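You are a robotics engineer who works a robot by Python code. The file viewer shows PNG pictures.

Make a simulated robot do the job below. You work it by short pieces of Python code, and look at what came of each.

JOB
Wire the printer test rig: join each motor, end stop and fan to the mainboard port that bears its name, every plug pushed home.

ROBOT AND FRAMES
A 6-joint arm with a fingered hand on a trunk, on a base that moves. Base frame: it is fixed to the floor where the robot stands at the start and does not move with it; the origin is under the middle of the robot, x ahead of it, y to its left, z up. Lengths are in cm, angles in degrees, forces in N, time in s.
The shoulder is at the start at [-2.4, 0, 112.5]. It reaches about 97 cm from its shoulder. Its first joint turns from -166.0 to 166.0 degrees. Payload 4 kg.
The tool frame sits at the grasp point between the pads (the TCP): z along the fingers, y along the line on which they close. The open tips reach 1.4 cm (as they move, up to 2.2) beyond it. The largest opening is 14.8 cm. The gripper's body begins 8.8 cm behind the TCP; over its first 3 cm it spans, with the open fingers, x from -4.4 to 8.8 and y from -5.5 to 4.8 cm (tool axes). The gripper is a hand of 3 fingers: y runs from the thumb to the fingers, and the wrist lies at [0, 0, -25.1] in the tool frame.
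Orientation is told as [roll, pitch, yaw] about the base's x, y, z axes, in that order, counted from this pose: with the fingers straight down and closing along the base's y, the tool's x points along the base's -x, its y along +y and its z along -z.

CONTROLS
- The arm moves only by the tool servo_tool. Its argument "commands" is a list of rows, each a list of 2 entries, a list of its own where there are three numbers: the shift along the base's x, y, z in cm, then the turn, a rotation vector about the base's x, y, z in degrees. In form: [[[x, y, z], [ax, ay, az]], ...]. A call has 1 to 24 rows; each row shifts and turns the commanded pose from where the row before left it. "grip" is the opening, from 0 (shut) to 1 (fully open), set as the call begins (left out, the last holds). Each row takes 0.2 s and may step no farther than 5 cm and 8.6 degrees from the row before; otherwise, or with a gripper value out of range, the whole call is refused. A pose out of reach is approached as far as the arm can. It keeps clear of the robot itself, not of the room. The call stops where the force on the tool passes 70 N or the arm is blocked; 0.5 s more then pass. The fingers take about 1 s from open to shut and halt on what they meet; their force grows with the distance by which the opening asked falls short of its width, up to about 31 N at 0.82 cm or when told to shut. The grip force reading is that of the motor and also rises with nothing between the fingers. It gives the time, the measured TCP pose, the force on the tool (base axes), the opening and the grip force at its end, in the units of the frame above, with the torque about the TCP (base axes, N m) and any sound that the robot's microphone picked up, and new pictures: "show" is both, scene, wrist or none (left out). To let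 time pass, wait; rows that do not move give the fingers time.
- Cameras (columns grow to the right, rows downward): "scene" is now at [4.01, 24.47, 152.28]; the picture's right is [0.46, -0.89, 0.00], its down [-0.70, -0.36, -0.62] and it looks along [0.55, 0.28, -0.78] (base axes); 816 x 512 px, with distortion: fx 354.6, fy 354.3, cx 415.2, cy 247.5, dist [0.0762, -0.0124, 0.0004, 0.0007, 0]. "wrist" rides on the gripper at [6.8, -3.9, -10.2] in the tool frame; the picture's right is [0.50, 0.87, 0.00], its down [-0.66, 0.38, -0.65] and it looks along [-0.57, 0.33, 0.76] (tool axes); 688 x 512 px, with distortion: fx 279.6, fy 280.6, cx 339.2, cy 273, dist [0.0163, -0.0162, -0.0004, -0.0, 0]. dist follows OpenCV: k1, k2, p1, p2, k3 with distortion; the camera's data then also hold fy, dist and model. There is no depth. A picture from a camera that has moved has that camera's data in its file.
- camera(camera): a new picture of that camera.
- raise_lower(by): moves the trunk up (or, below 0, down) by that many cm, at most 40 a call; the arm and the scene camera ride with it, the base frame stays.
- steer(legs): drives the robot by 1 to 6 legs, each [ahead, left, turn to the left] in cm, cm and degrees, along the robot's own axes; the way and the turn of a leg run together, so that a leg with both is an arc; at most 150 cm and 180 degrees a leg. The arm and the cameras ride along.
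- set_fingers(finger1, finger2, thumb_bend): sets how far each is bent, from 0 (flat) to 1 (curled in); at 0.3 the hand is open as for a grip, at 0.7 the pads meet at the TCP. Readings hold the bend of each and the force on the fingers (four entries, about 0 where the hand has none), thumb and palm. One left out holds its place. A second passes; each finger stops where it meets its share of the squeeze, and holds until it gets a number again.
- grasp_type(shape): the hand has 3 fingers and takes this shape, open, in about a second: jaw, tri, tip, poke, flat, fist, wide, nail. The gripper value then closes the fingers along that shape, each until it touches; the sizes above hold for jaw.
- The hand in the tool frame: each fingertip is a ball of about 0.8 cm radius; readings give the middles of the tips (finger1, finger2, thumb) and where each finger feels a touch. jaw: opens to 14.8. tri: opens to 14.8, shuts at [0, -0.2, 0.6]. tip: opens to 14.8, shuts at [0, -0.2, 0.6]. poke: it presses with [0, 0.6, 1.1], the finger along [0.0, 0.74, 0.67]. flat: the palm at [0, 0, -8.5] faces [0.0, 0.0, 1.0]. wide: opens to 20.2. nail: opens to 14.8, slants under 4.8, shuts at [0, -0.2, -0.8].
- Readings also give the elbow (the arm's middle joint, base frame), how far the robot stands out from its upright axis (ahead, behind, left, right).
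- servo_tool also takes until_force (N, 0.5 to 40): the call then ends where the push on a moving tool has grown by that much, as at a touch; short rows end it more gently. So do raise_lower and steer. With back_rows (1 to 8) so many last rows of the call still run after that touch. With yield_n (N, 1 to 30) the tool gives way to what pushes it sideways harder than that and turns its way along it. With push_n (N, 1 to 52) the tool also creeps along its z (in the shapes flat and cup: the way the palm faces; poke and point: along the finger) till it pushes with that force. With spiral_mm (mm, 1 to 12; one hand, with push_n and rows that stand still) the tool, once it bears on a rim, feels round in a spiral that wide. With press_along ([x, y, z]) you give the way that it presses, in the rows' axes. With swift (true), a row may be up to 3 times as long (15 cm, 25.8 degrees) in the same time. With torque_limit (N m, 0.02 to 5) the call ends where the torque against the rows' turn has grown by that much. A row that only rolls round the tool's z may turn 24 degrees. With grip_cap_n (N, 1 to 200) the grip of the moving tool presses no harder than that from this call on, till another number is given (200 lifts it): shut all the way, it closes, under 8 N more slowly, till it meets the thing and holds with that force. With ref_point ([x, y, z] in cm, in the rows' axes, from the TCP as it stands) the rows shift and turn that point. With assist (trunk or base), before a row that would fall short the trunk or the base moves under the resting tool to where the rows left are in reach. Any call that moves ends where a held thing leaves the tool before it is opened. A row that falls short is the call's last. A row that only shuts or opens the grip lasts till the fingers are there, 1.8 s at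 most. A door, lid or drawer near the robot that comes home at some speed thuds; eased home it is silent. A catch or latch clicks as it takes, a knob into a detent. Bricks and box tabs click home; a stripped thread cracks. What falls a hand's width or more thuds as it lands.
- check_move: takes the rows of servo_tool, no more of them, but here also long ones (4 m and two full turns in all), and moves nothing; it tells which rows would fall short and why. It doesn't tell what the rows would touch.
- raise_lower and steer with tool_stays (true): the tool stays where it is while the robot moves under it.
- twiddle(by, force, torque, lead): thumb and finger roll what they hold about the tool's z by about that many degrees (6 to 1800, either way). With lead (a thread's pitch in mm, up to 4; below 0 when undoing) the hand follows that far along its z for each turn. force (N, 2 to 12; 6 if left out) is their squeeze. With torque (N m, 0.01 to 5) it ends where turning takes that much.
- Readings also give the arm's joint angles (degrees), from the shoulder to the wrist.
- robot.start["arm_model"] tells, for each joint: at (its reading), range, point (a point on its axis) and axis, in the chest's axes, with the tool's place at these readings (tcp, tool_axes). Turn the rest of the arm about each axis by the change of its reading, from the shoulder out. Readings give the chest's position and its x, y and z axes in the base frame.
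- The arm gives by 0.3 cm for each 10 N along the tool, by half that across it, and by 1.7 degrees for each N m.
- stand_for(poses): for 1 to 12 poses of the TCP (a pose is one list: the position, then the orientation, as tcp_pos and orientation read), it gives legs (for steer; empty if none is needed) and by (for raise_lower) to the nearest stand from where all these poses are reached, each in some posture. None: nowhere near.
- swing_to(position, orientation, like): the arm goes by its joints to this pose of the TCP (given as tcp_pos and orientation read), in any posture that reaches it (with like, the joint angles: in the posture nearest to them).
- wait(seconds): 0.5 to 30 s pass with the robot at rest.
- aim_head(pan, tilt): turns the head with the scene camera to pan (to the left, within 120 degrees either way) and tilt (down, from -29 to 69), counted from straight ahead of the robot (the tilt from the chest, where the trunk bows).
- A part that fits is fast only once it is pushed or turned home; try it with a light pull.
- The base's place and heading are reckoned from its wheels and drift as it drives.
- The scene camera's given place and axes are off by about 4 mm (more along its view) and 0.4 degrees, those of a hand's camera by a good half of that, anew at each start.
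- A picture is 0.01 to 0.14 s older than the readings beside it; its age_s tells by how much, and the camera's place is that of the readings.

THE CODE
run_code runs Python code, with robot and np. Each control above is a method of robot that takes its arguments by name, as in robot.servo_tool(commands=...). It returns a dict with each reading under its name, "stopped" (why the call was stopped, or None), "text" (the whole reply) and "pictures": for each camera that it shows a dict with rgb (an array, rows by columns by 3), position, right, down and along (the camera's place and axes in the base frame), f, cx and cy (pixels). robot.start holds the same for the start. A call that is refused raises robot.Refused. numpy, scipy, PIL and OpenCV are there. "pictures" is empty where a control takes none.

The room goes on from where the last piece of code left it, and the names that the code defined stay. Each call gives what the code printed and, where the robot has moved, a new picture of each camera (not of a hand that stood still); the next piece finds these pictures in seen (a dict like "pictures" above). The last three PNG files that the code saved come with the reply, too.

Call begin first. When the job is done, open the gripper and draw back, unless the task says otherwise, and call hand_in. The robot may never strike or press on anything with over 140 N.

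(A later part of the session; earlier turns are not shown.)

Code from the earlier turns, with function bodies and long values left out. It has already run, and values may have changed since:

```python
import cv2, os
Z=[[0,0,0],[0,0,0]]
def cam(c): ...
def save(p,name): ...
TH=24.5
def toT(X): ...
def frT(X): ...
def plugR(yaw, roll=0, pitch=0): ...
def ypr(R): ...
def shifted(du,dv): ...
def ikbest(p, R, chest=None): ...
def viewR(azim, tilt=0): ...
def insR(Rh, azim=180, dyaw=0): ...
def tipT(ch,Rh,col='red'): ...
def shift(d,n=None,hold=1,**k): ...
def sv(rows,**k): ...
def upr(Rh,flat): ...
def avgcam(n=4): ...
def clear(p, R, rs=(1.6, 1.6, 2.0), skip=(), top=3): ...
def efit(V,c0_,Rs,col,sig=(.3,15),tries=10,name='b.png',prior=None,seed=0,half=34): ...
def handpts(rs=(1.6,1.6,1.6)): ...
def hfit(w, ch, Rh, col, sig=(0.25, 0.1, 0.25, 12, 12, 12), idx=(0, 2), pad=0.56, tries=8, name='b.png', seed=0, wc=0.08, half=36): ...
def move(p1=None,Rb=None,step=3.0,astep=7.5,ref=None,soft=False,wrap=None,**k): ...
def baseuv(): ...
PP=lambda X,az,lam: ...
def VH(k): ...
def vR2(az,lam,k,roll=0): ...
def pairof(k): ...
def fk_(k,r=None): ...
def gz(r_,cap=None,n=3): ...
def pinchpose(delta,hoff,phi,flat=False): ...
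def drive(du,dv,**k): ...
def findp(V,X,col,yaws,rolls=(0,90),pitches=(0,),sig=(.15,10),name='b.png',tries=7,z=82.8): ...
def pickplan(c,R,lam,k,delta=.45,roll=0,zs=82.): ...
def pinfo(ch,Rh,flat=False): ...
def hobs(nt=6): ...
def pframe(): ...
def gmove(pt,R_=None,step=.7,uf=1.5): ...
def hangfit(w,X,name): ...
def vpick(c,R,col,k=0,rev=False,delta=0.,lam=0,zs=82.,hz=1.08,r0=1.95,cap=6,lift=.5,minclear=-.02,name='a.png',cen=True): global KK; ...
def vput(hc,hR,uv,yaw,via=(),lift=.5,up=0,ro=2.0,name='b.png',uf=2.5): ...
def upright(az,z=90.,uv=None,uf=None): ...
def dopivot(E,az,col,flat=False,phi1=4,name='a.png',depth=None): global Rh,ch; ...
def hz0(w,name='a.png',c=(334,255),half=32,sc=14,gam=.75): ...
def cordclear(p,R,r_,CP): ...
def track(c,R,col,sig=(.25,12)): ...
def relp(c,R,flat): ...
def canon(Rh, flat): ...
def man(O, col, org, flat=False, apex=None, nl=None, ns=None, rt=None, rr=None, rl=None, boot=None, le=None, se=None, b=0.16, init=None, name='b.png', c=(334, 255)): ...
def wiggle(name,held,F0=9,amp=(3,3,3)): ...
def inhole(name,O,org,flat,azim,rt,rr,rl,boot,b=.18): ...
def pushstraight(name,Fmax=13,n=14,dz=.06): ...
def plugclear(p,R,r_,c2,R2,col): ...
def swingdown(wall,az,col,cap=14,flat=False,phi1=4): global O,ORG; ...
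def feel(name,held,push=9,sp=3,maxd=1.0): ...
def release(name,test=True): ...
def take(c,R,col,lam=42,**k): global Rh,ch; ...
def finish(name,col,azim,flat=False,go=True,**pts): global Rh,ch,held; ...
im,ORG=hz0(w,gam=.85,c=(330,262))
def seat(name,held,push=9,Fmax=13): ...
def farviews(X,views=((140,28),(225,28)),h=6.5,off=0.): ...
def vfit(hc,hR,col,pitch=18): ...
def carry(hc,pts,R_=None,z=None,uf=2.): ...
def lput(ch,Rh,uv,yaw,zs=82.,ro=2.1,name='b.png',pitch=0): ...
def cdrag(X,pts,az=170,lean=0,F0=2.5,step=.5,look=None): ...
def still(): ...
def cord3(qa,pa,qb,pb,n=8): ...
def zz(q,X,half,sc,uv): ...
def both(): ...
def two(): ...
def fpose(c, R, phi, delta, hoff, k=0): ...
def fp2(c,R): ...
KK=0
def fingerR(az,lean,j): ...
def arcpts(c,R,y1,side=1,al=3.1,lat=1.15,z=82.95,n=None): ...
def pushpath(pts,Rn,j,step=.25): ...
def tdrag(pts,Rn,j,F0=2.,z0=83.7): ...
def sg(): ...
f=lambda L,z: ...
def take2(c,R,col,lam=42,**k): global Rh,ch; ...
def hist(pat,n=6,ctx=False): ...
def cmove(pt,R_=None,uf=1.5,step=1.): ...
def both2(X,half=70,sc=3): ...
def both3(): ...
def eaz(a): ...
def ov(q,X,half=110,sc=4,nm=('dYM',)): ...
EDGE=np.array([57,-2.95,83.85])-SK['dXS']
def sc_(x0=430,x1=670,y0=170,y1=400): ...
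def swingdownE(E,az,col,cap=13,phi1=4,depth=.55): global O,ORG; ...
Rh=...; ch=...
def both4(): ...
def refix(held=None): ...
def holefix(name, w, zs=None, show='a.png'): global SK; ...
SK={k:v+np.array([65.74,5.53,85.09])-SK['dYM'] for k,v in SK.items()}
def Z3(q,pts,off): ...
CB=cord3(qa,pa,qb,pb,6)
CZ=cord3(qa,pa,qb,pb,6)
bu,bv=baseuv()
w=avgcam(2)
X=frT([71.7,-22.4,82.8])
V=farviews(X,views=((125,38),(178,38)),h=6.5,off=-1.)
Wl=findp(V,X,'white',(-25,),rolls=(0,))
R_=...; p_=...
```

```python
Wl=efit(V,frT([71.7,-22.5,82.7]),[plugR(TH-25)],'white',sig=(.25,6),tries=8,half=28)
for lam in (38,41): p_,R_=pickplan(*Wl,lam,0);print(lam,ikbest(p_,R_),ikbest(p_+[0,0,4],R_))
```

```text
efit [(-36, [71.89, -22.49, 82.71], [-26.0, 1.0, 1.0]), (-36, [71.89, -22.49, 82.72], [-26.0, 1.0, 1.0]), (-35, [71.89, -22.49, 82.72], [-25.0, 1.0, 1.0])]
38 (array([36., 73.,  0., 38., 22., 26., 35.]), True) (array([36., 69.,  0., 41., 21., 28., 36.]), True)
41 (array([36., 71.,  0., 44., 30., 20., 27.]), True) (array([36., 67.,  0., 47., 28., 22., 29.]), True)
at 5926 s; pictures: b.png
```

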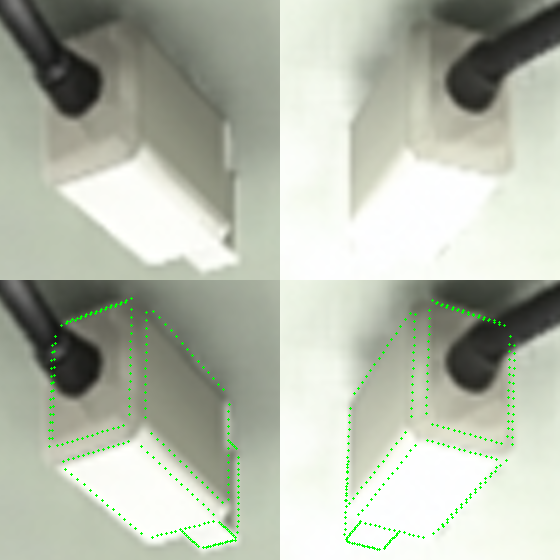

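```python
c,R=Wl;take(c,plugR(TH-26),'white',lam=40,hz=1.0,zs=81.95,delta=.35)
```

```text
clear [(0.22, 'table', 'f20'), (12.58, 'board', 'th7'), (13.97, 'dXSstop', 'cam')]
recen [ 0.05 -0.1 ] 1.0 -51.1
height 1.03 tips [[1.74, -0.03, 0.56], [-0.9, 1.5, 0.66], [-0.79, -1.46, 0.63]] touch [None, None, [-1.3, -1.41, 1.45]] ff [0.0, 0.0, 0.5] gf 0.1 F [0.  0.  0.1]
tips [[0.82, 0.01, 0.44], [-0.6, 1.27, 0.6], [-0.58, -1.11, 0.61]] touch [[0.36, 0.01, 0.96], [-0.65, 0.68, 0.56], [-0.68, -0.51, 0.56]] ff [2.1, 6.1, 6.0] gf 5.6 F [ 0.1 -0.1  0.6]
tips [[0.93, 0.02, 0.41], [-0.65, 1.18, 0.63], [-0.58, -1.11, 0.61]] touch [[0.32, 0.07, 0.91], [-0.71, 0.59, 0.59], [-0.72, -0.59, 0.61]] ff [0.4, 6.6, 6.7] gf 4.4 F [-0.1  0.2 -0.3]
-6.9 {'c': [-0.67, 0.08, 1.0], 'phi': 39.3, 'yaw': 3.2, 'roll': 2.4}
-6.4 {'c': [-0.44, 0.11, 1.0], 'phi': 50.6, 'yaw': 2.0, 'roll': -4.5}
-4.8 {'c': [-0.31, 0.1, 0.96], 'phi': 45.0, 'yaw': 2.9, 'roll': -7.6}
pinch in plug [[-0.21, -1.11, 0.3], [-0.31, 1.18, 0.26]]
[ 0.26  0.28 39.38]
at 5944 s; pictures: scene, wrist, a.png, b.png
```

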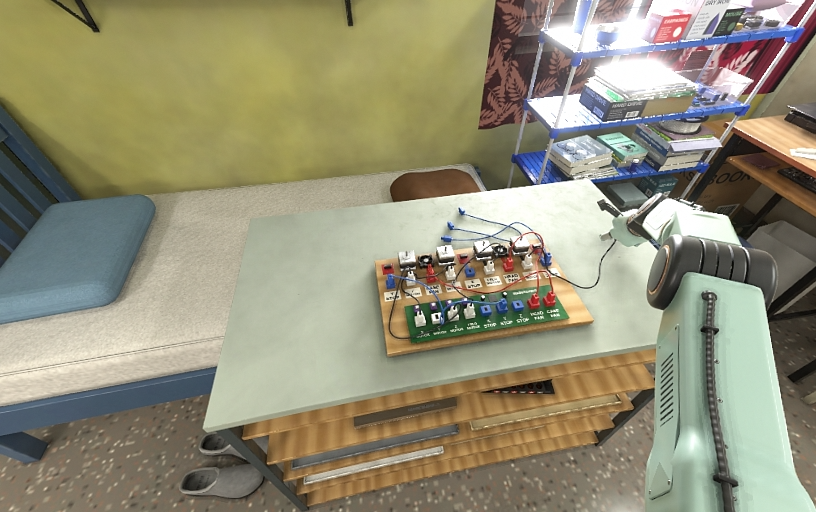

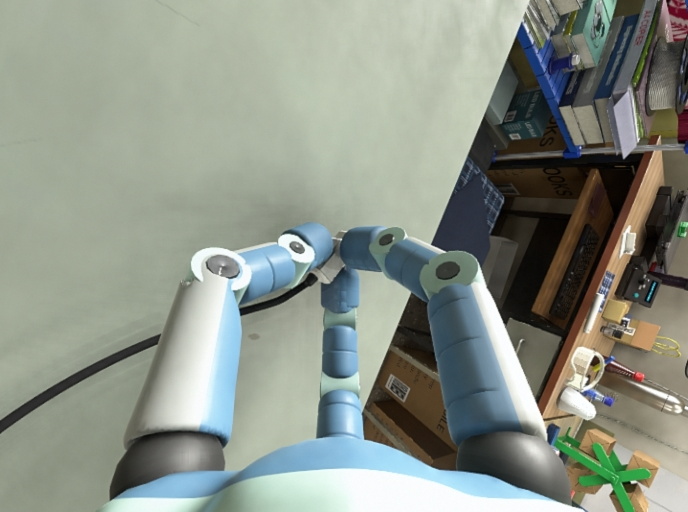

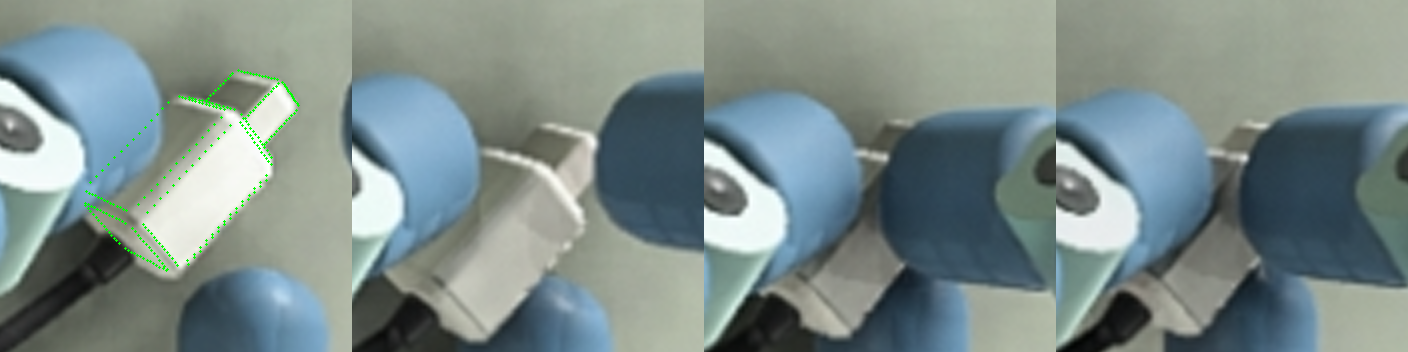

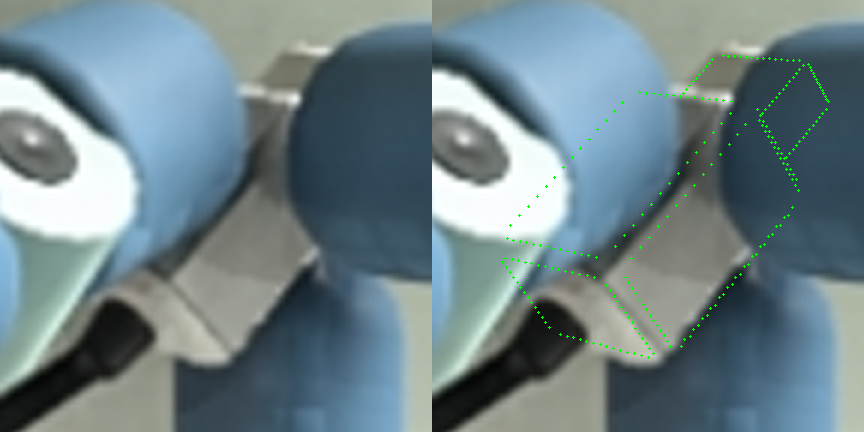

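```python
Pc,Fp=pframe();g=[]
def sc_(x0=480,x1=700,y0=200,y1=390): s=cam('scene');g.append(cv2.resize(s['rgb'][y0:y1,x0:x1],None,fx=2,fy=2,interpolation=cv2.INTER_CUBIC))
cmove((70,-21,88),uf=2.);cmove((63,-18,91),vR2(175,20,0),uf=2.);sc_()
upright(220,92,(55,-14),uf=2.);still();sc_()
upright(268,90,(49.5,-6.5),uf=2.);still();sc_()
save(np.hstack(g),'a.png')
ch,Rh=hfit(avgcam(),ch,Rh,'white',sig=(.15,.15,.15,8,8,8),idx=pairof(KK),pad=.6);print(np.round(pinfo(ch,Rh),2))
```

```text
(70, -21, 88) True [-0.1 -0.  -0.3] [0.3, 6.7, 0.0, 0.1, 6.6, 0.0] []
(63, -18, 91) True [ 0.  -0.  -0.1] [0.8, 6.5, 0.0, 0.0, 6.7, 0.0] []
[ 55.7 -13.6  92.7] [-0.4  0.1 -0.2] [4.6, 7.2, 0.0, 0.0, 7.4, 0.1] [ 36.  53.   0.  57.   5.  64. -19.]
[49.2 -5.9 90.7] [-0.2 -0.   0.1] [4.8, 7.3, 0.0, 0.0, 7.5, 0.0] [ 34.  39.   0.  89.   7.  45. -65.]
-8.5 {'c': [-0.51, 0.1, 0.82], 'phi': 43.5, 'yaw': -2.2, 'roll': -12.5}
-7.8 {'c': [-0.58, 0.14, 1.11], 'phi': 50.6, 'yaw': -0.9, 'roll': -9.7}
-7.1 {'c': [-0.66, 0.2, 0.98], 'phi': 43.4, 'yaw': -1.9, 'roll': -11.4}
pinch in plug [[-0.25, -1.24, -0.1], [-0.26, 1.12, 0.42]]
[ 0.26  0.16 43.51]
at 5961 s; pictures: scene, wrist, a.png, b.png
```

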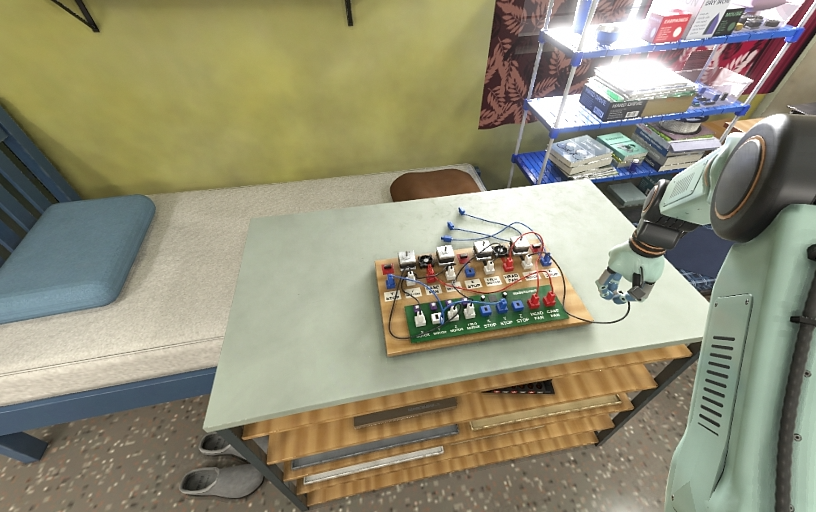

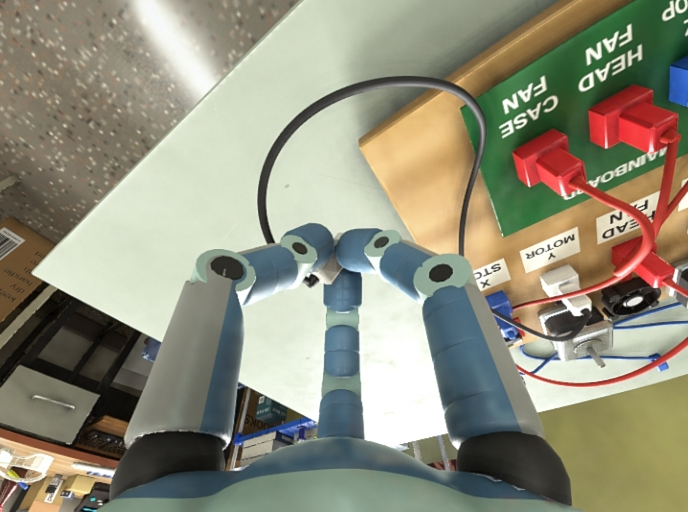

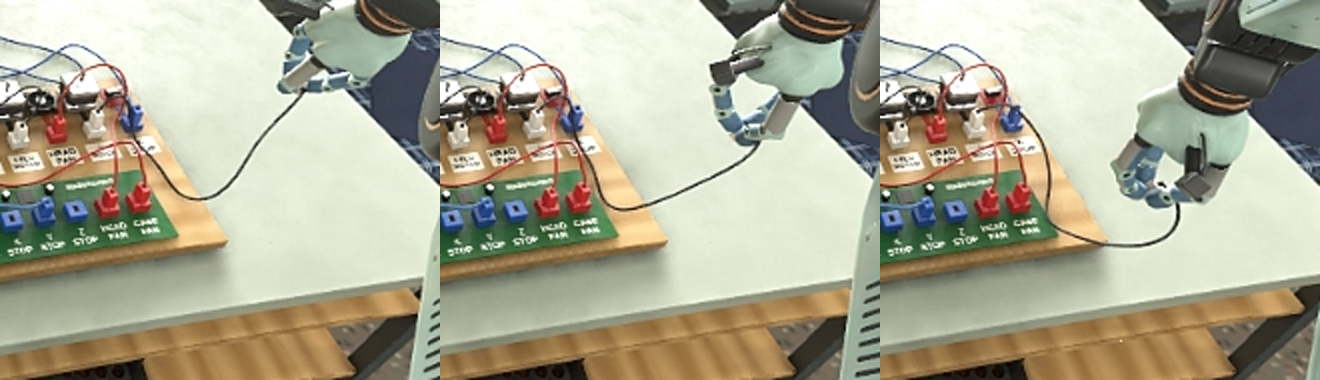

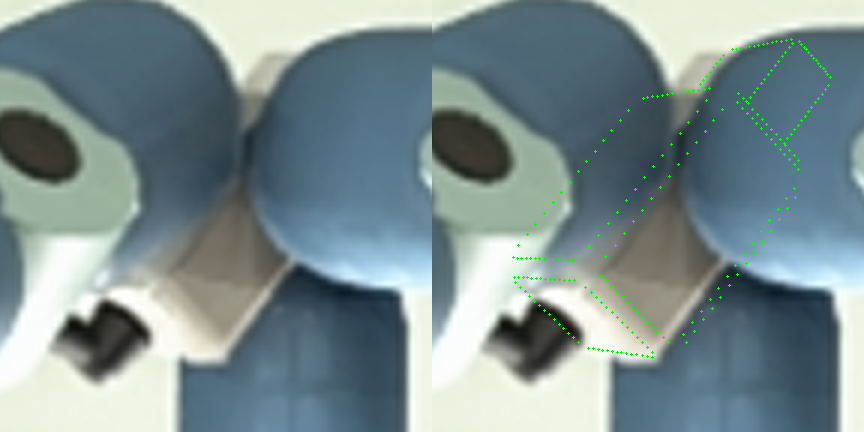

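```python
fk_(0);O=hobs(8);print((O['TT']@VH(0)).round(2).tolist(),(O['TP']@VH(0)).round(2).tolist(),O['FF'].round(1))
c0_,R0h=pinchpose(.35,.35,38);ch,Rh=hfit(avgcam(4),c0_,R0h,'white',sig=(.12,.1,.12,5,5,5),idx=pairof(KK),pad=.5,wc=.15);print(np.round(pinfo(ch,Rh),2),((O['TT']-ch)@Rh).round(2).tolist())
```

```text
tips [[0.74, 0.1, 0.35], [-0.53, 1.34, 0.56], [-0.6, -1.08, 0.49]] touch [[0.42, 0.27, 1.05], [-0.6, 0.69, 0.58], [-0.59, -0.41, 0.59]] ff [4.8, 7.3, 7.5] gf 7.2 F [-0.2 -0.   0.1]
[[0.38, 0.26, 1.09], [-0.51, 0.75, 0.6], [-0.63, -0.47, 0.57]] [[0.74, 0.1, 0.35], [-0.53, 1.34, 0.56], [-0.6, -1.08, 0.49]] [4.8 7.2 7.5]
-8.8 {'c': [-0.7, 0.14, 0.95], 'phi': 38.7, 'yaw': -2.0, 'roll': -6.9}
-7.0 {'c': [-0.61, 0.21, 0.95], 'phi': 41.1, 'yaw': -2.0, 'roll': -12.5}
-5.9 {'c': [-0.63, 0.17, 0.95], 'phi': 43.3, 'yaw': -1.8, 'roll': -10.5}
pinch in plug [[-0.25, -1.23, 0.23], [-0.26, 1.17, 0.51]]
[ 0.25  0.37 38.68] [[0.78, -0.24, 0.73], [-0.18, -0.64, 0.29], [-0.24, 0.58, 0.36]]
at 5964 s; pictures: scene, wrist, b.png
```

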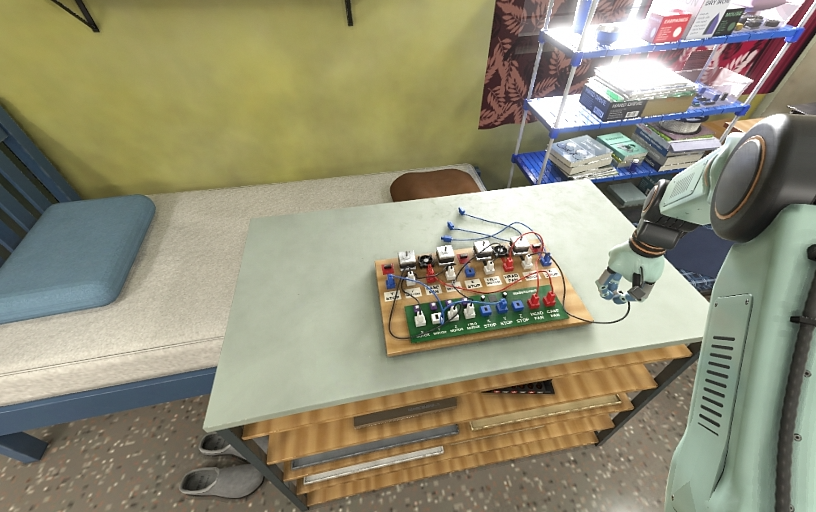

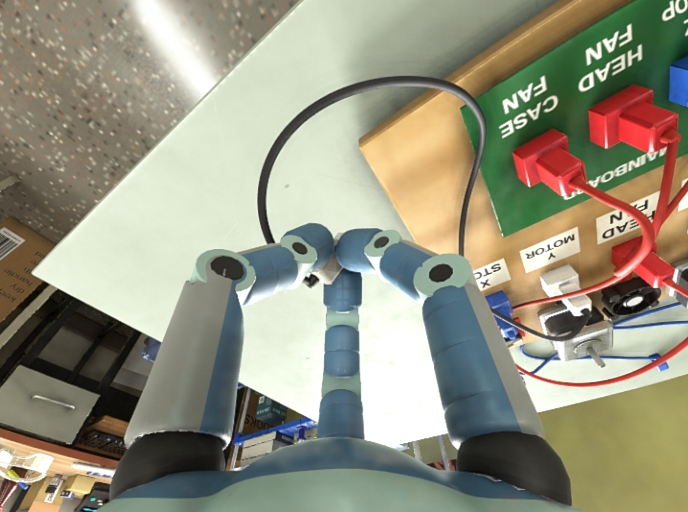

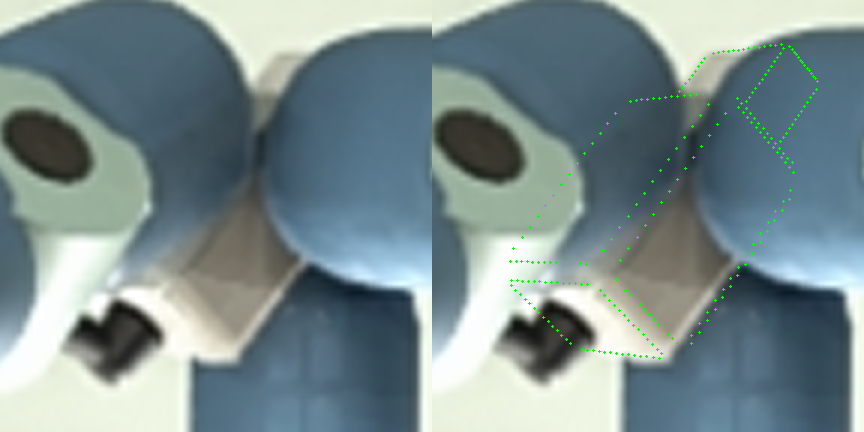

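```python
swingdownE(lambda:SK['dXS']+EDGE+[-5,0,0],270,'white',cap=12)
```

```text
delta,hoff,phi 0.25 0.37 39
wall at 1.22 nominal 1.47 height 0.92 0.96
[(1.4, 0.1, 7.2, 3.2), (1.6, -0.0, 7.3, 2.4), (0.3, -0.2, 5.2, 1.5), (1.5, -0.5, 4.8, 1.2), (2.3, -0.3, 5.0, 1.0)]
tips [[0.16, -0.0, 0.22], [-0.34, 0.98, 0.56], [-0.46, -0.74, 0.5]] touch [[-0.26, -0.06, 0.47], [-0.46, 0.6, 0.91], [-0.53, -0.5, 0.74]] ff [1.5, 5.2, 5.6] gf 7.4 F [-0.  -0.1  0.1]
13.7 {'c': [-0.72, 0.1, 0.93], 'phi': -2.8, 'yaw': -3.6, 'roll': -7.6}
13.8 {'c': [-0.73, 0.11, 0.95], 'phi': -2.1, 'yaw': -4.1, 'roll': -7.9}
14.9 {'c': [-0.79, 0.08, 0.87], 'phi': -0.4, 'yaw': -4.2, 'roll': -5.5}
pinch in plug [[-0.44, -0.9, 0.25], [-0.39, 0.82, 0.35]]
tips [[0.16, -0.0, 0.22], [-0.36, 0.92, 0.64], [-0.4, -0.65, 0.51]] touch [[-0.21, 0.03, 0.71], [-0.26, 0.63, 0.84], [-0.47, -0.57, 0.63]] ff [6.6, 9.7, 9.9] gf 12.1 F [ 0.  -0.1 -0. ]
[[-0.16, 0.08, 0.7], [-0.32, 0.64, 0.9], [-0.43, -0.56, 0.67]] [[0.16, -0.0, 0.22], [-0.36, 0.92, 0.64], [-0.4, -0.66, 0.5]] [ 6.7  9.9 10. ]
at 5985 s; pictures: scene, wrist, c.png, b.png, a.png
```

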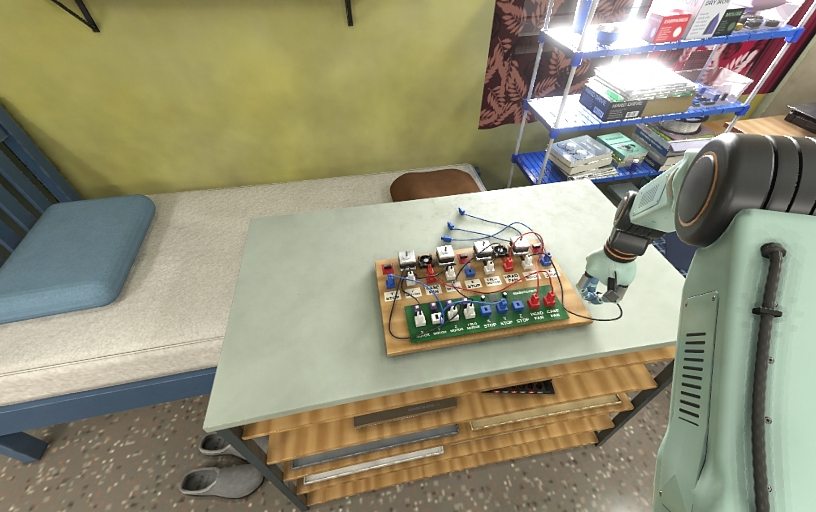

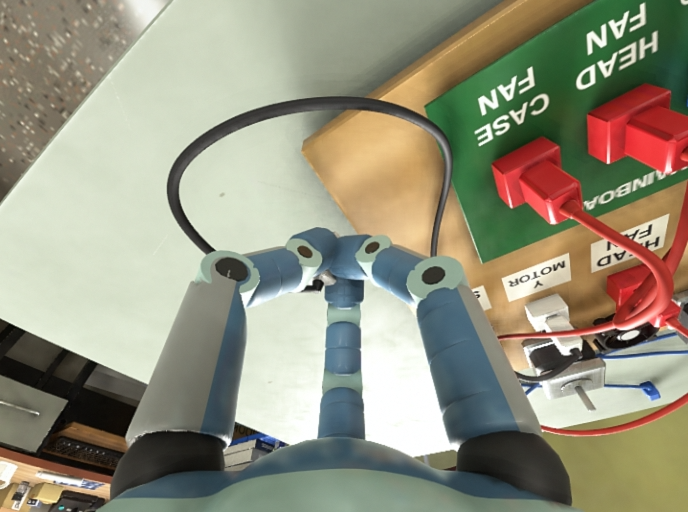

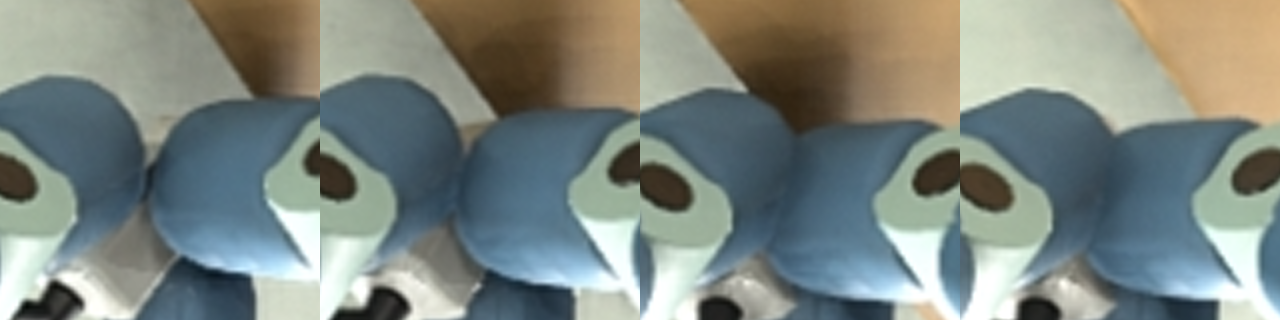

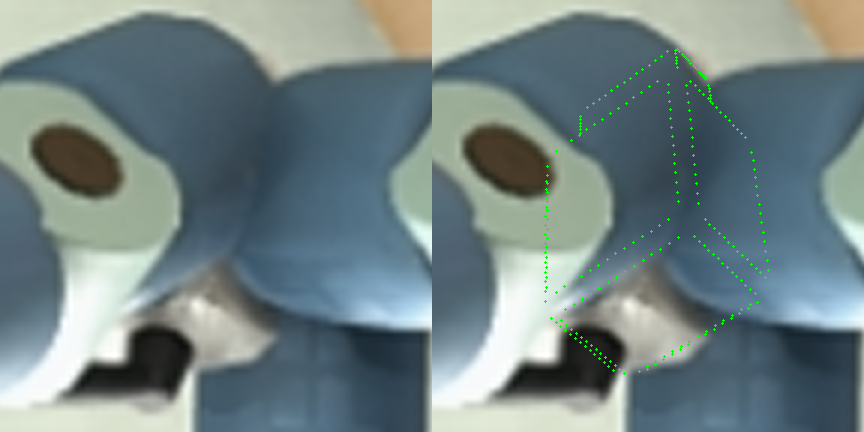

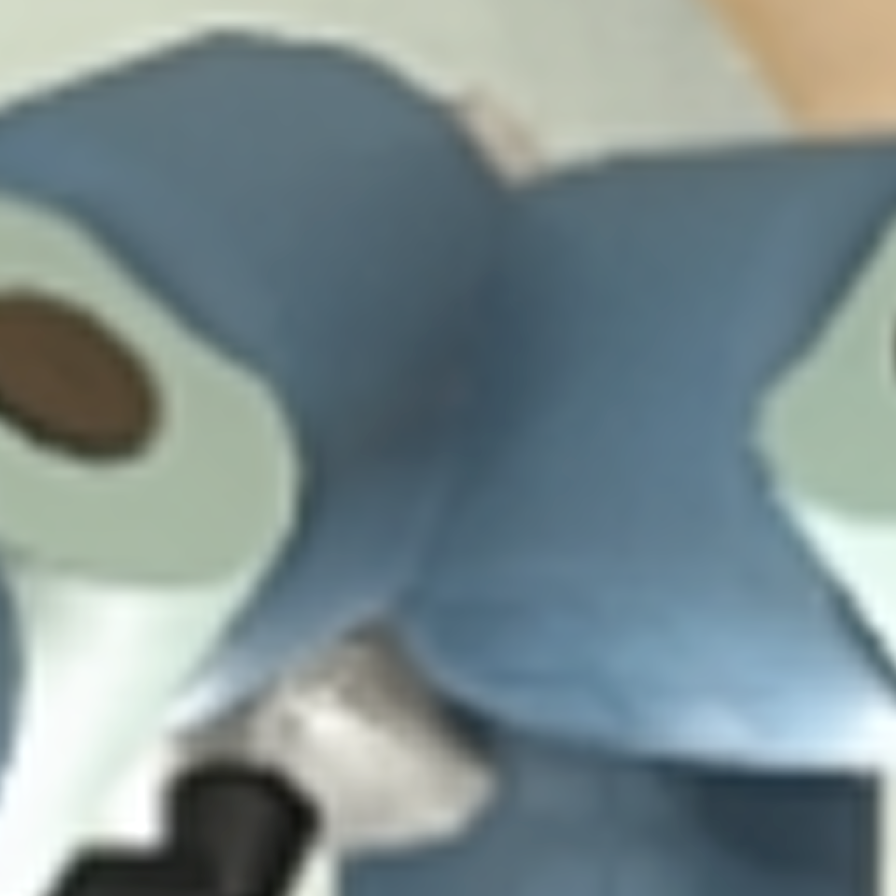

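```python
ch,Rh=man(O,'white',ORG,False,c=(333,257),name='c.png',apex=(472,92),ns=(540,152),rt=(362,648),rr=(478,780),boot=(243,812),le=(420,835))
print(np.round(pinfo(ch,Rh),2))
for i in range(3): sv([Z]*5);fk_(0)
```

```text
14.8 {'c': [-0.94, 0.08, 0.82], 'phi': 13.0, 'yaw': -7.3, 'roll': -2.9} tip [-0.53 -0.16  2.6 ] T [[0.06, -0.05, 0.78], [0.15, -0.61, 0.56], [0.06, 0.6, 0.57]] sd [0.03 0.03 0.04 1.28 0.98 2.86] [0.5, -0.0, -1.6, 1.7, 1.0, 2.2, 2.2, -2.6, -1.1, -1.9, 0.3, 0.1, -0.4, -0.9, -0.4, -0.4, -0.1, 0.2, -0.3]
[ 0.13  0.62 13.03]
tips [[0.16, -0.0, 0.22], [-0.36, 0.92, 0.64], [-0.39, -0.77, 0.46]] touch [[-0.19, 0.12, 0.73], [-0.4, 0.55, 0.9], [-0.38, -0.56, 0.72]] ff [7.1, 10.1, 9.9] gf 12.2 F [-0.   0.2  0.1]
tips [[0.16, -0.0, 0.22], [-0.36, 0.92, 0.64], [-0.39, -0.77, 0.46]] touch [[-0.17, 0.11, 0.69], [-0.33, 0.62, 0.94], [-0.46, -0.56, 0.69]] ff [7.1, 9.9, 9.7] gf 11.6 F [ 0.2 -0.  -0.3]
tips [[0.16, -0.0, 0.22], [-0.36, 0.92, 0.64], [-0.39, -0.77, 0.46]] touch [[-0.34, -0.07, 0.69], [-0.39, 0.62, 0.89], [-0.45, -0.49, 0.69]] ff [6.7, 10.9, 10.4] gf 12.0 F [-0.1 -0.1 -0.4]
at 5989 s; pictures: scene, wrist, c.png
```

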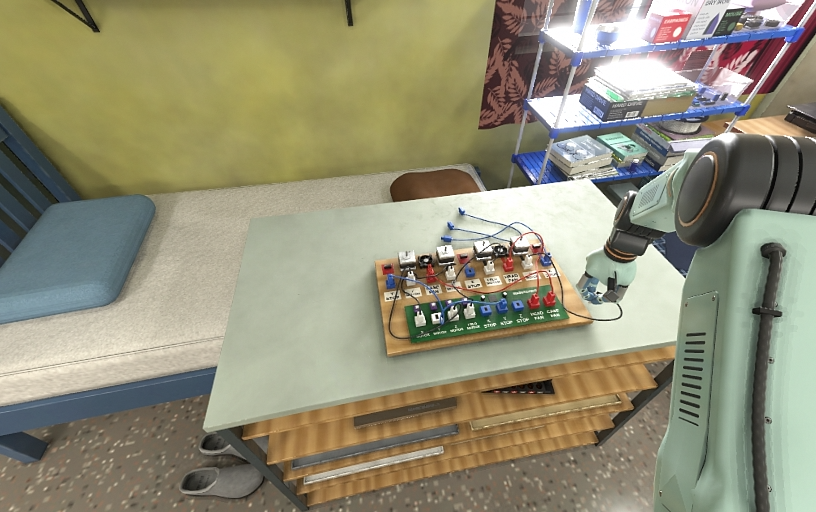

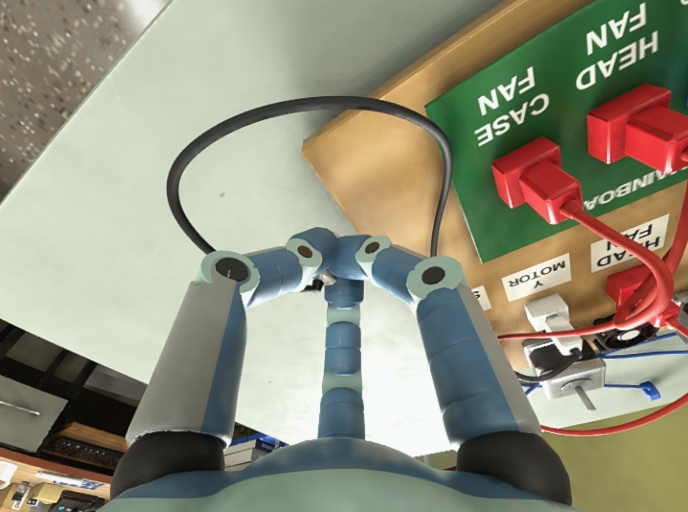

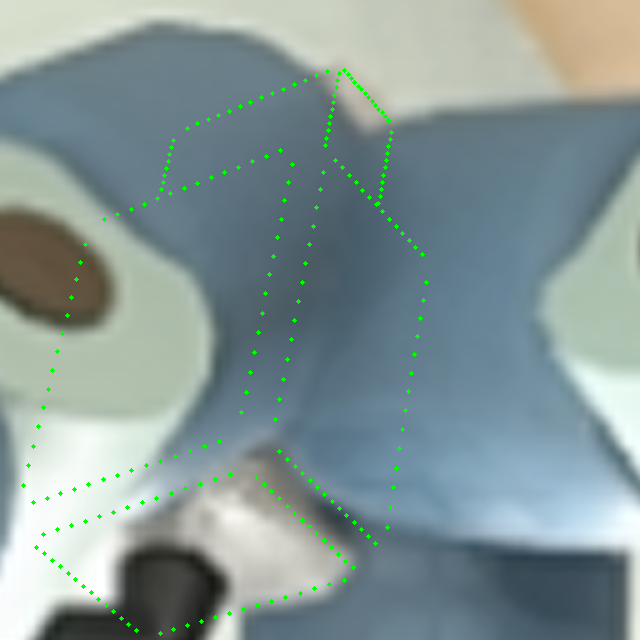

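```python
held=(ch,Rh,'white');K=tipT(ch,Rh,'white');HS=handpts((.3,.9,.9))
for azim in (180,0):
    Ri=insR(upr(Rh,False),azim);pf=frT(SK['pYM']-[0,0,.8])-Ri@K
    print(azim,clear(pf,Ri,(.3,.9,.9),skip=('pYM',),top=3),clear(pf,Ri,(1.7,1.7,1.7),skip=('pYM',),top=2),clear(pf,Ri,(.3,.9,.9),top=1),ikbest(pf,Ri))
    Q=np.array([toT(x) for x in HS[:36,:3]@Ri.T+pf])
    for nm,C in (('blue',CB[:,:3]),('zm',CZ[:,:3])):
        d=np.linalg.norm(Q[:,None]-C[None],axis=2)-HS[:36,3:4]-.17;i,j=np.unravel_index(d.argmin(),d.shape);print('  ',nm,round(d.min(),2),i,C[j].round(1),[round(d[k*12:k*12+12].min(),1) for k in range(3)])
    print(Q[[0,3,7,11,12,15,19,23,24,27,31,35]].round(1).tolist())
```

```text
180 [(-0.16, 'pZMplug', 'th3'), (0.64, 'pXMplug', 'f23'), (1.2, 'pZM', 'th1')] [(-0.63, 'pZMplug', 'th3'), (0.25, 'pXMplug', 'f22')] [(-0.16, 'pZMplug', 'th3')] (array([  -5.,   31.,    0.,  114.,   18.,   14., -128.]), True)
   blue -0.78 2 [50.3 32.3 87.2] [np.float64(-0.8), np.float64(1.4), np.float64(-0.3)]
   zm -0.42 3 [49.6 32.7 88.2] [np.float64(-0.4), np.float64(2.2), np.float64(-0.2)]
[[52.0, 32.6, 86.6], [49.4, 32.6, 87.5], [47.2, 32.4, 90.3], [46.3, 31.8, 95.4], [52.8, 33.3, 86.9], [53.4, 34.6, 88.7], [53.5, 35.6, 92.1], [52.0, 34.6, 97.1], [52.7, 31.8, 86.7], [53.2, 30.0, 88.1], [53.1, 28.3, 91.2], [51.7, 28.1, 96.3]]
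0 [(-0.16, 'pXMplug', 'th3'), (0.64, 'pZMplug', 'f23'), (1.2, 'pXM', 'th1')] [(-0.63, 'pXMplug', 'th3'), (0.25, 'pZMplug', 'f22')] [(-0.16, 'pXMplug', 'th3')] (array([-10.,  46.,   0.,  81.,  -6.,  61.,  77.]), True)
   blue -0.05 18 [52.  30.3 90.8] [np.float64(0.8), np.float64(-0.0), np.float64(1.8)]
   zm 0.88 15 [53.1 28.7 88.3] [np.float64(3.3), np.float64(0.9), np.float64(3.0)]
[[54.5, 32.6, 86.6], [57.1, 32.6, 87.5], [59.4, 32.8, 90.3], [60.2, 33.5, 95.4], [53.8, 31.9, 86.9], [53.2, 30.6, 88.7], [53.1, 29.7, 92.1], [54.5, 30.7, 97.1], [53.9, 33.5, 86.7], [53.4, 35.2, 88.1], [53.4, 37.0, 91.2], [54.9, 37.2, 96.3]]
at 5989 s; pictures: none, as the robot has not moved
```

```python
for uv,yaw in (((73,-16),-5),((72,-14),0),((74,-18),-15)):
    Rt=plugR(TH+yaw,0,28)@Rh.T;X=frT([uv[0],uv[1],83.5]);print(uv,yaw,ikbest(X-Rt@ch,Rt),clear(X-Rt@ch,Rt,(1.5,)*3),np.degrees(np.arccos(-Rt[2,2])).round())
g=[]
cmove((53,-9,88),uf=2.);cmove((60,-14,88),vR2(225,10,0),uf=2.);sc_();cmove((68,-16,87),vR2(188,30,0),uf=2.);sc_();save(np.hstack(g),'a.png');still()
```

```text
(73, -16) -5 (array([ 34.,  65.,   0.,  61.,  90.,  18., -42.]), True) [(0.82, 'table', 'th0'), (7.01, 'board', 'th7'), (8.4, 'dXSplug', 'cam')] 49.0
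(72, -14) 0 (array([ 35.,  63.,   0.,  65.,  94.,  22., -50.]), True) [(0.82, 'table', 'th0'), (5.39, 'board', 'th7'), (7.09, 'dXSstop', 'th7')] 49.0
(74, -18) -15 (array([ 32.,  67.,   0.,  56.,  81.,   9., -25.]), True) [(0.82, 'table', 'th0'), (8.44, 'board', 'th7'), (9.75, 'dXSstop', 'th9')] 49.0
(53, -9, 88) True [ 0.2 -0.1 -0.4] [7.3, 9.5, 0.0, 0.1, 10.0, 0.1] []
(60, -14, 88) True [ 0.   0.2 -0.4] [4.5, 7.0, 0.1, 0.0, 7.1, 0.0] []
(68, -16, 87) True [-0.   0.1  0. ] [4.3, 7.0, 0.1, 0.0, 7.1, 0.0] []
[ 68.2 -15.9  88.1] [-0.2 -0.2 -0. ] [4.2, 6.9, 0.0, 0.0, 7.1, 0.0] [38. 66.  0. 44. 36. 47. -6.]
at 6002 s; pictures: scene, wrist, a.png
```

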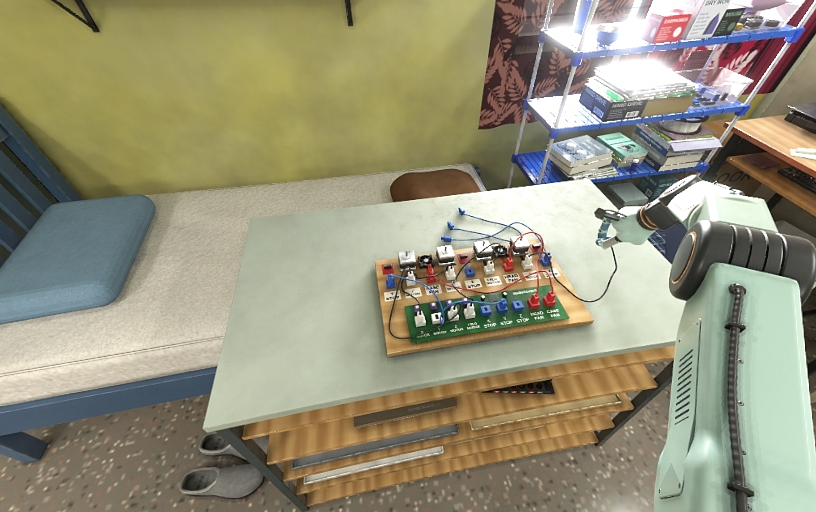

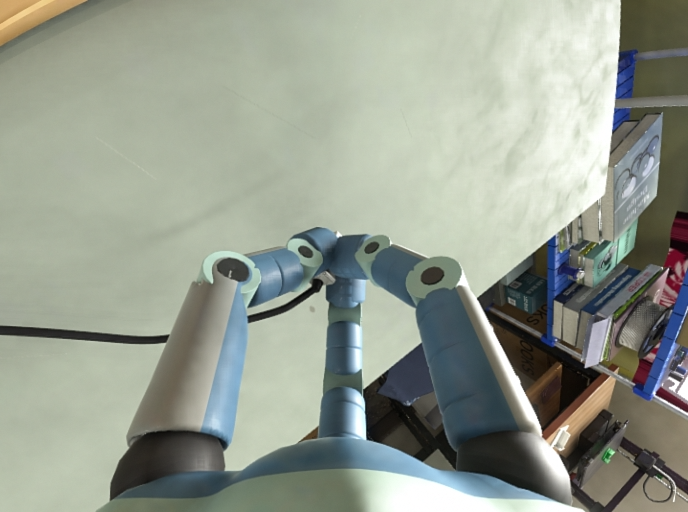

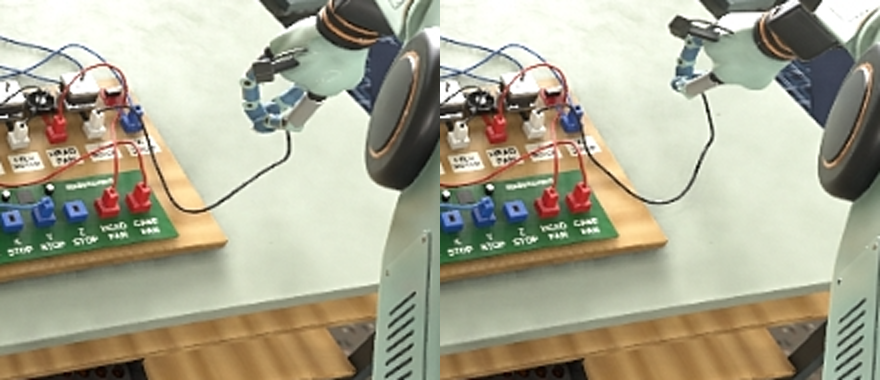

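```python
Wl=lput(ch,Rh,(72.5,-15.5),-3,zs=82.35,pitch=27,ro=1.7);shift([0,0,3],n=3);gz(2.8,200)
X=frT([72.5,-15.5,82.8]);V=farviews(X,views=((135,34),(200,34)),h=6.5,off=0.);print(len(V))
Wl=findp(V,X,'white',(-5,),rolls=(0,90),name='c.png')
```

```text
clear [(0.47, 'table', 'th0'), (6.56, 'board', 'th7'), (7.66, 'dXSplug', 'cam')]
down 5 [-0.4 -0.2  1.5] [ 72.5  -15.35  83.31] [-2. 27.  0.]
skip view 200
1
efit [(-43, [72.55, -15.51, 82.66], [-1.0, 3.0, 1.0]), (-42, [72.58, -15.53, 82.67], [-2.0, 6.0, 0.0]), (-41, [72.49, -15.44, 82.72], [-2.0, 5.0, 1.0])]
at 6019 s; pictures: scene, wrist, b.png, c.png
```

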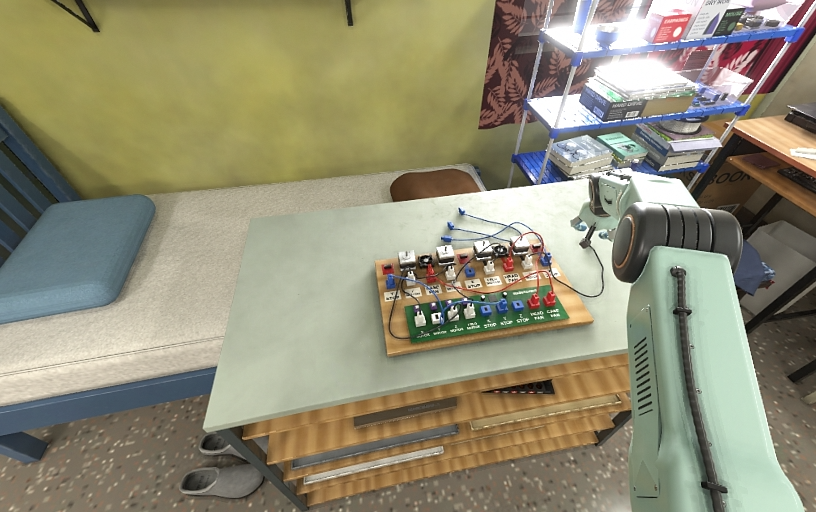

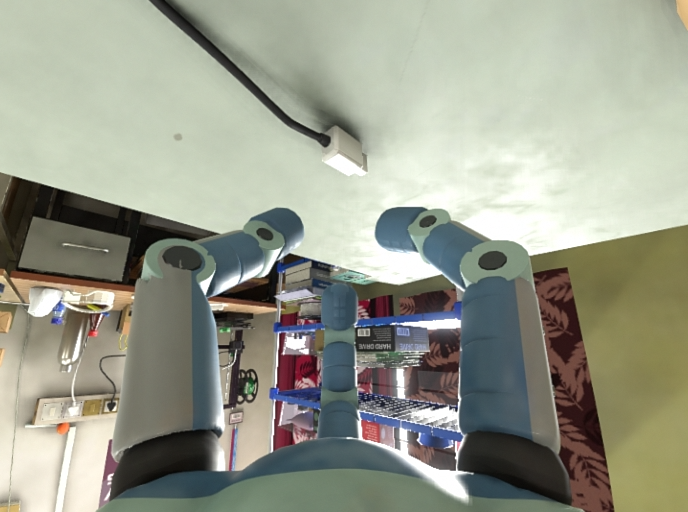

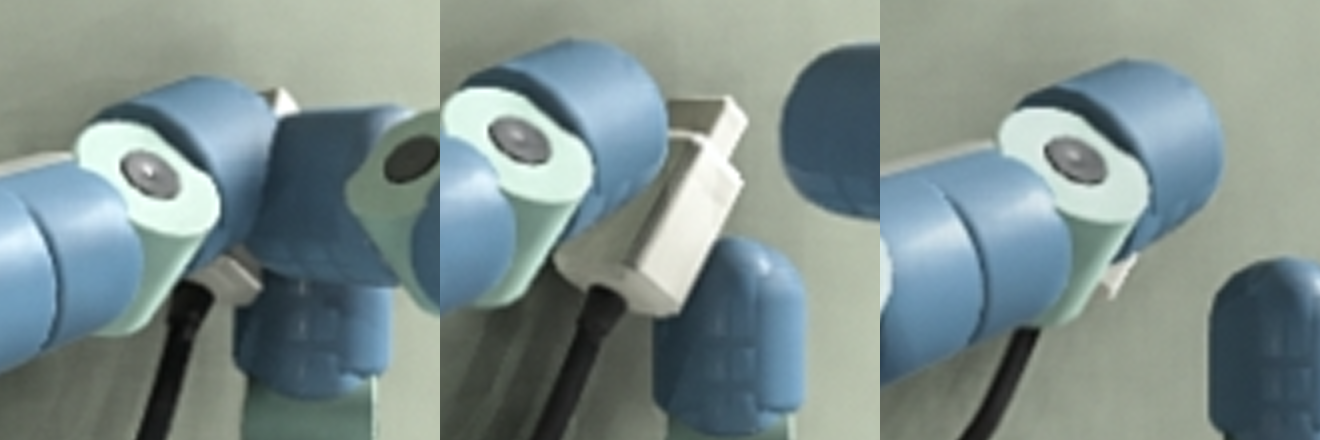

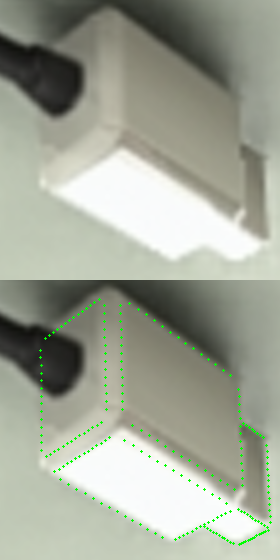

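```python
V+=farviews(X,views=((192,40),),h=6.,off=-1.);Wl=efit(V,Wl[0],[plugR(TH-2)],'white',sig=(.2,6),tries=8,half=28,name='c.png')
p_,R_=pickplan(*Wl,39,0);print(ikbest(p_,R_))
c,R=Wl;take(c,plugR(TH+ypr(R)[0]),'white',lam=39,hz=1.0,zs=81.85,delta=.47)
```

```text
efit [(-59, [72.44, -15.43, 82.8], [0.0, 3.0, -1.0]), (-59, [72.44, -15.43, 82.8], [0.0, 3.0, -1.0]), (-59, [72.44, -15.43, 82.8], [-0.0, 3.0, -1.0])]
(array([ 36.,  70.,   0.,  46.,  49.,  34., -11.]), True)
clear [(0.11, 'table', 'f20'), (7.24, 'board', 'th7'), (9.0, 'dXSstop', 'th7')]
recen [ 0.11 -0.01] 1.4 -46.7
height 1.21 tips [[1.67, 0.02, 0.56], [-0.77, 1.52, 0.51], [-0.87, -1.44, 0.55]] touch [None, None, [-1.26, -1.28, 1.53]] ff [0.0, 0.1, 2.9] gf 0.1 F [-1.1  0.1  3.1]
tips [[1.14, -0.08, 0.57], [-0.54, 1.33, 0.68], [-0.63, -1.09, 0.54]] touch [[0.63, -0.04, 0.86], [-0.62, 0.74, 0.6], [-0.69, -0.62, 0.57]] ff [4.6, 7.6, 7.9] gf 7.0 F [0.2 0.4 2.6]
tips [[1.06, 0.12, 0.53], [-0.73, 1.23, 0.54], [-0.63, -1.09, 0.54]] touch [[0.66, -0.04, 0.97], [-0.6, 0.66, 0.57], [-0.63, -0.57, 0.62]] ff [1.7, 6.3, 6.4] gf 5.1 F [ 0.1 -0.2 -0. ]
-4.7 {'c': [-0.48, 0.07, 0.97], 'phi': 40.2, 'yaw': 1.6, 'roll': 3.8}
-3.5 {'c': [-0.39, 0.13, 1.01], 'phi': 34.4, 'yaw': 1.2, 'roll': -2.2}
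-3.5 {'c': [-0.47, 0.12, 1.08], 'phi': 35.3, 'yaw': 0.6, 'roll': -9.2}
pinch in plug [[-0.46, -1.17, 0.17], [-0.46, 1.16, 0.09]]
[ 0.46  0.13 40.2 ]
at 6040 s; pictures: scene, wrist, c.png, a.png, b.png
```

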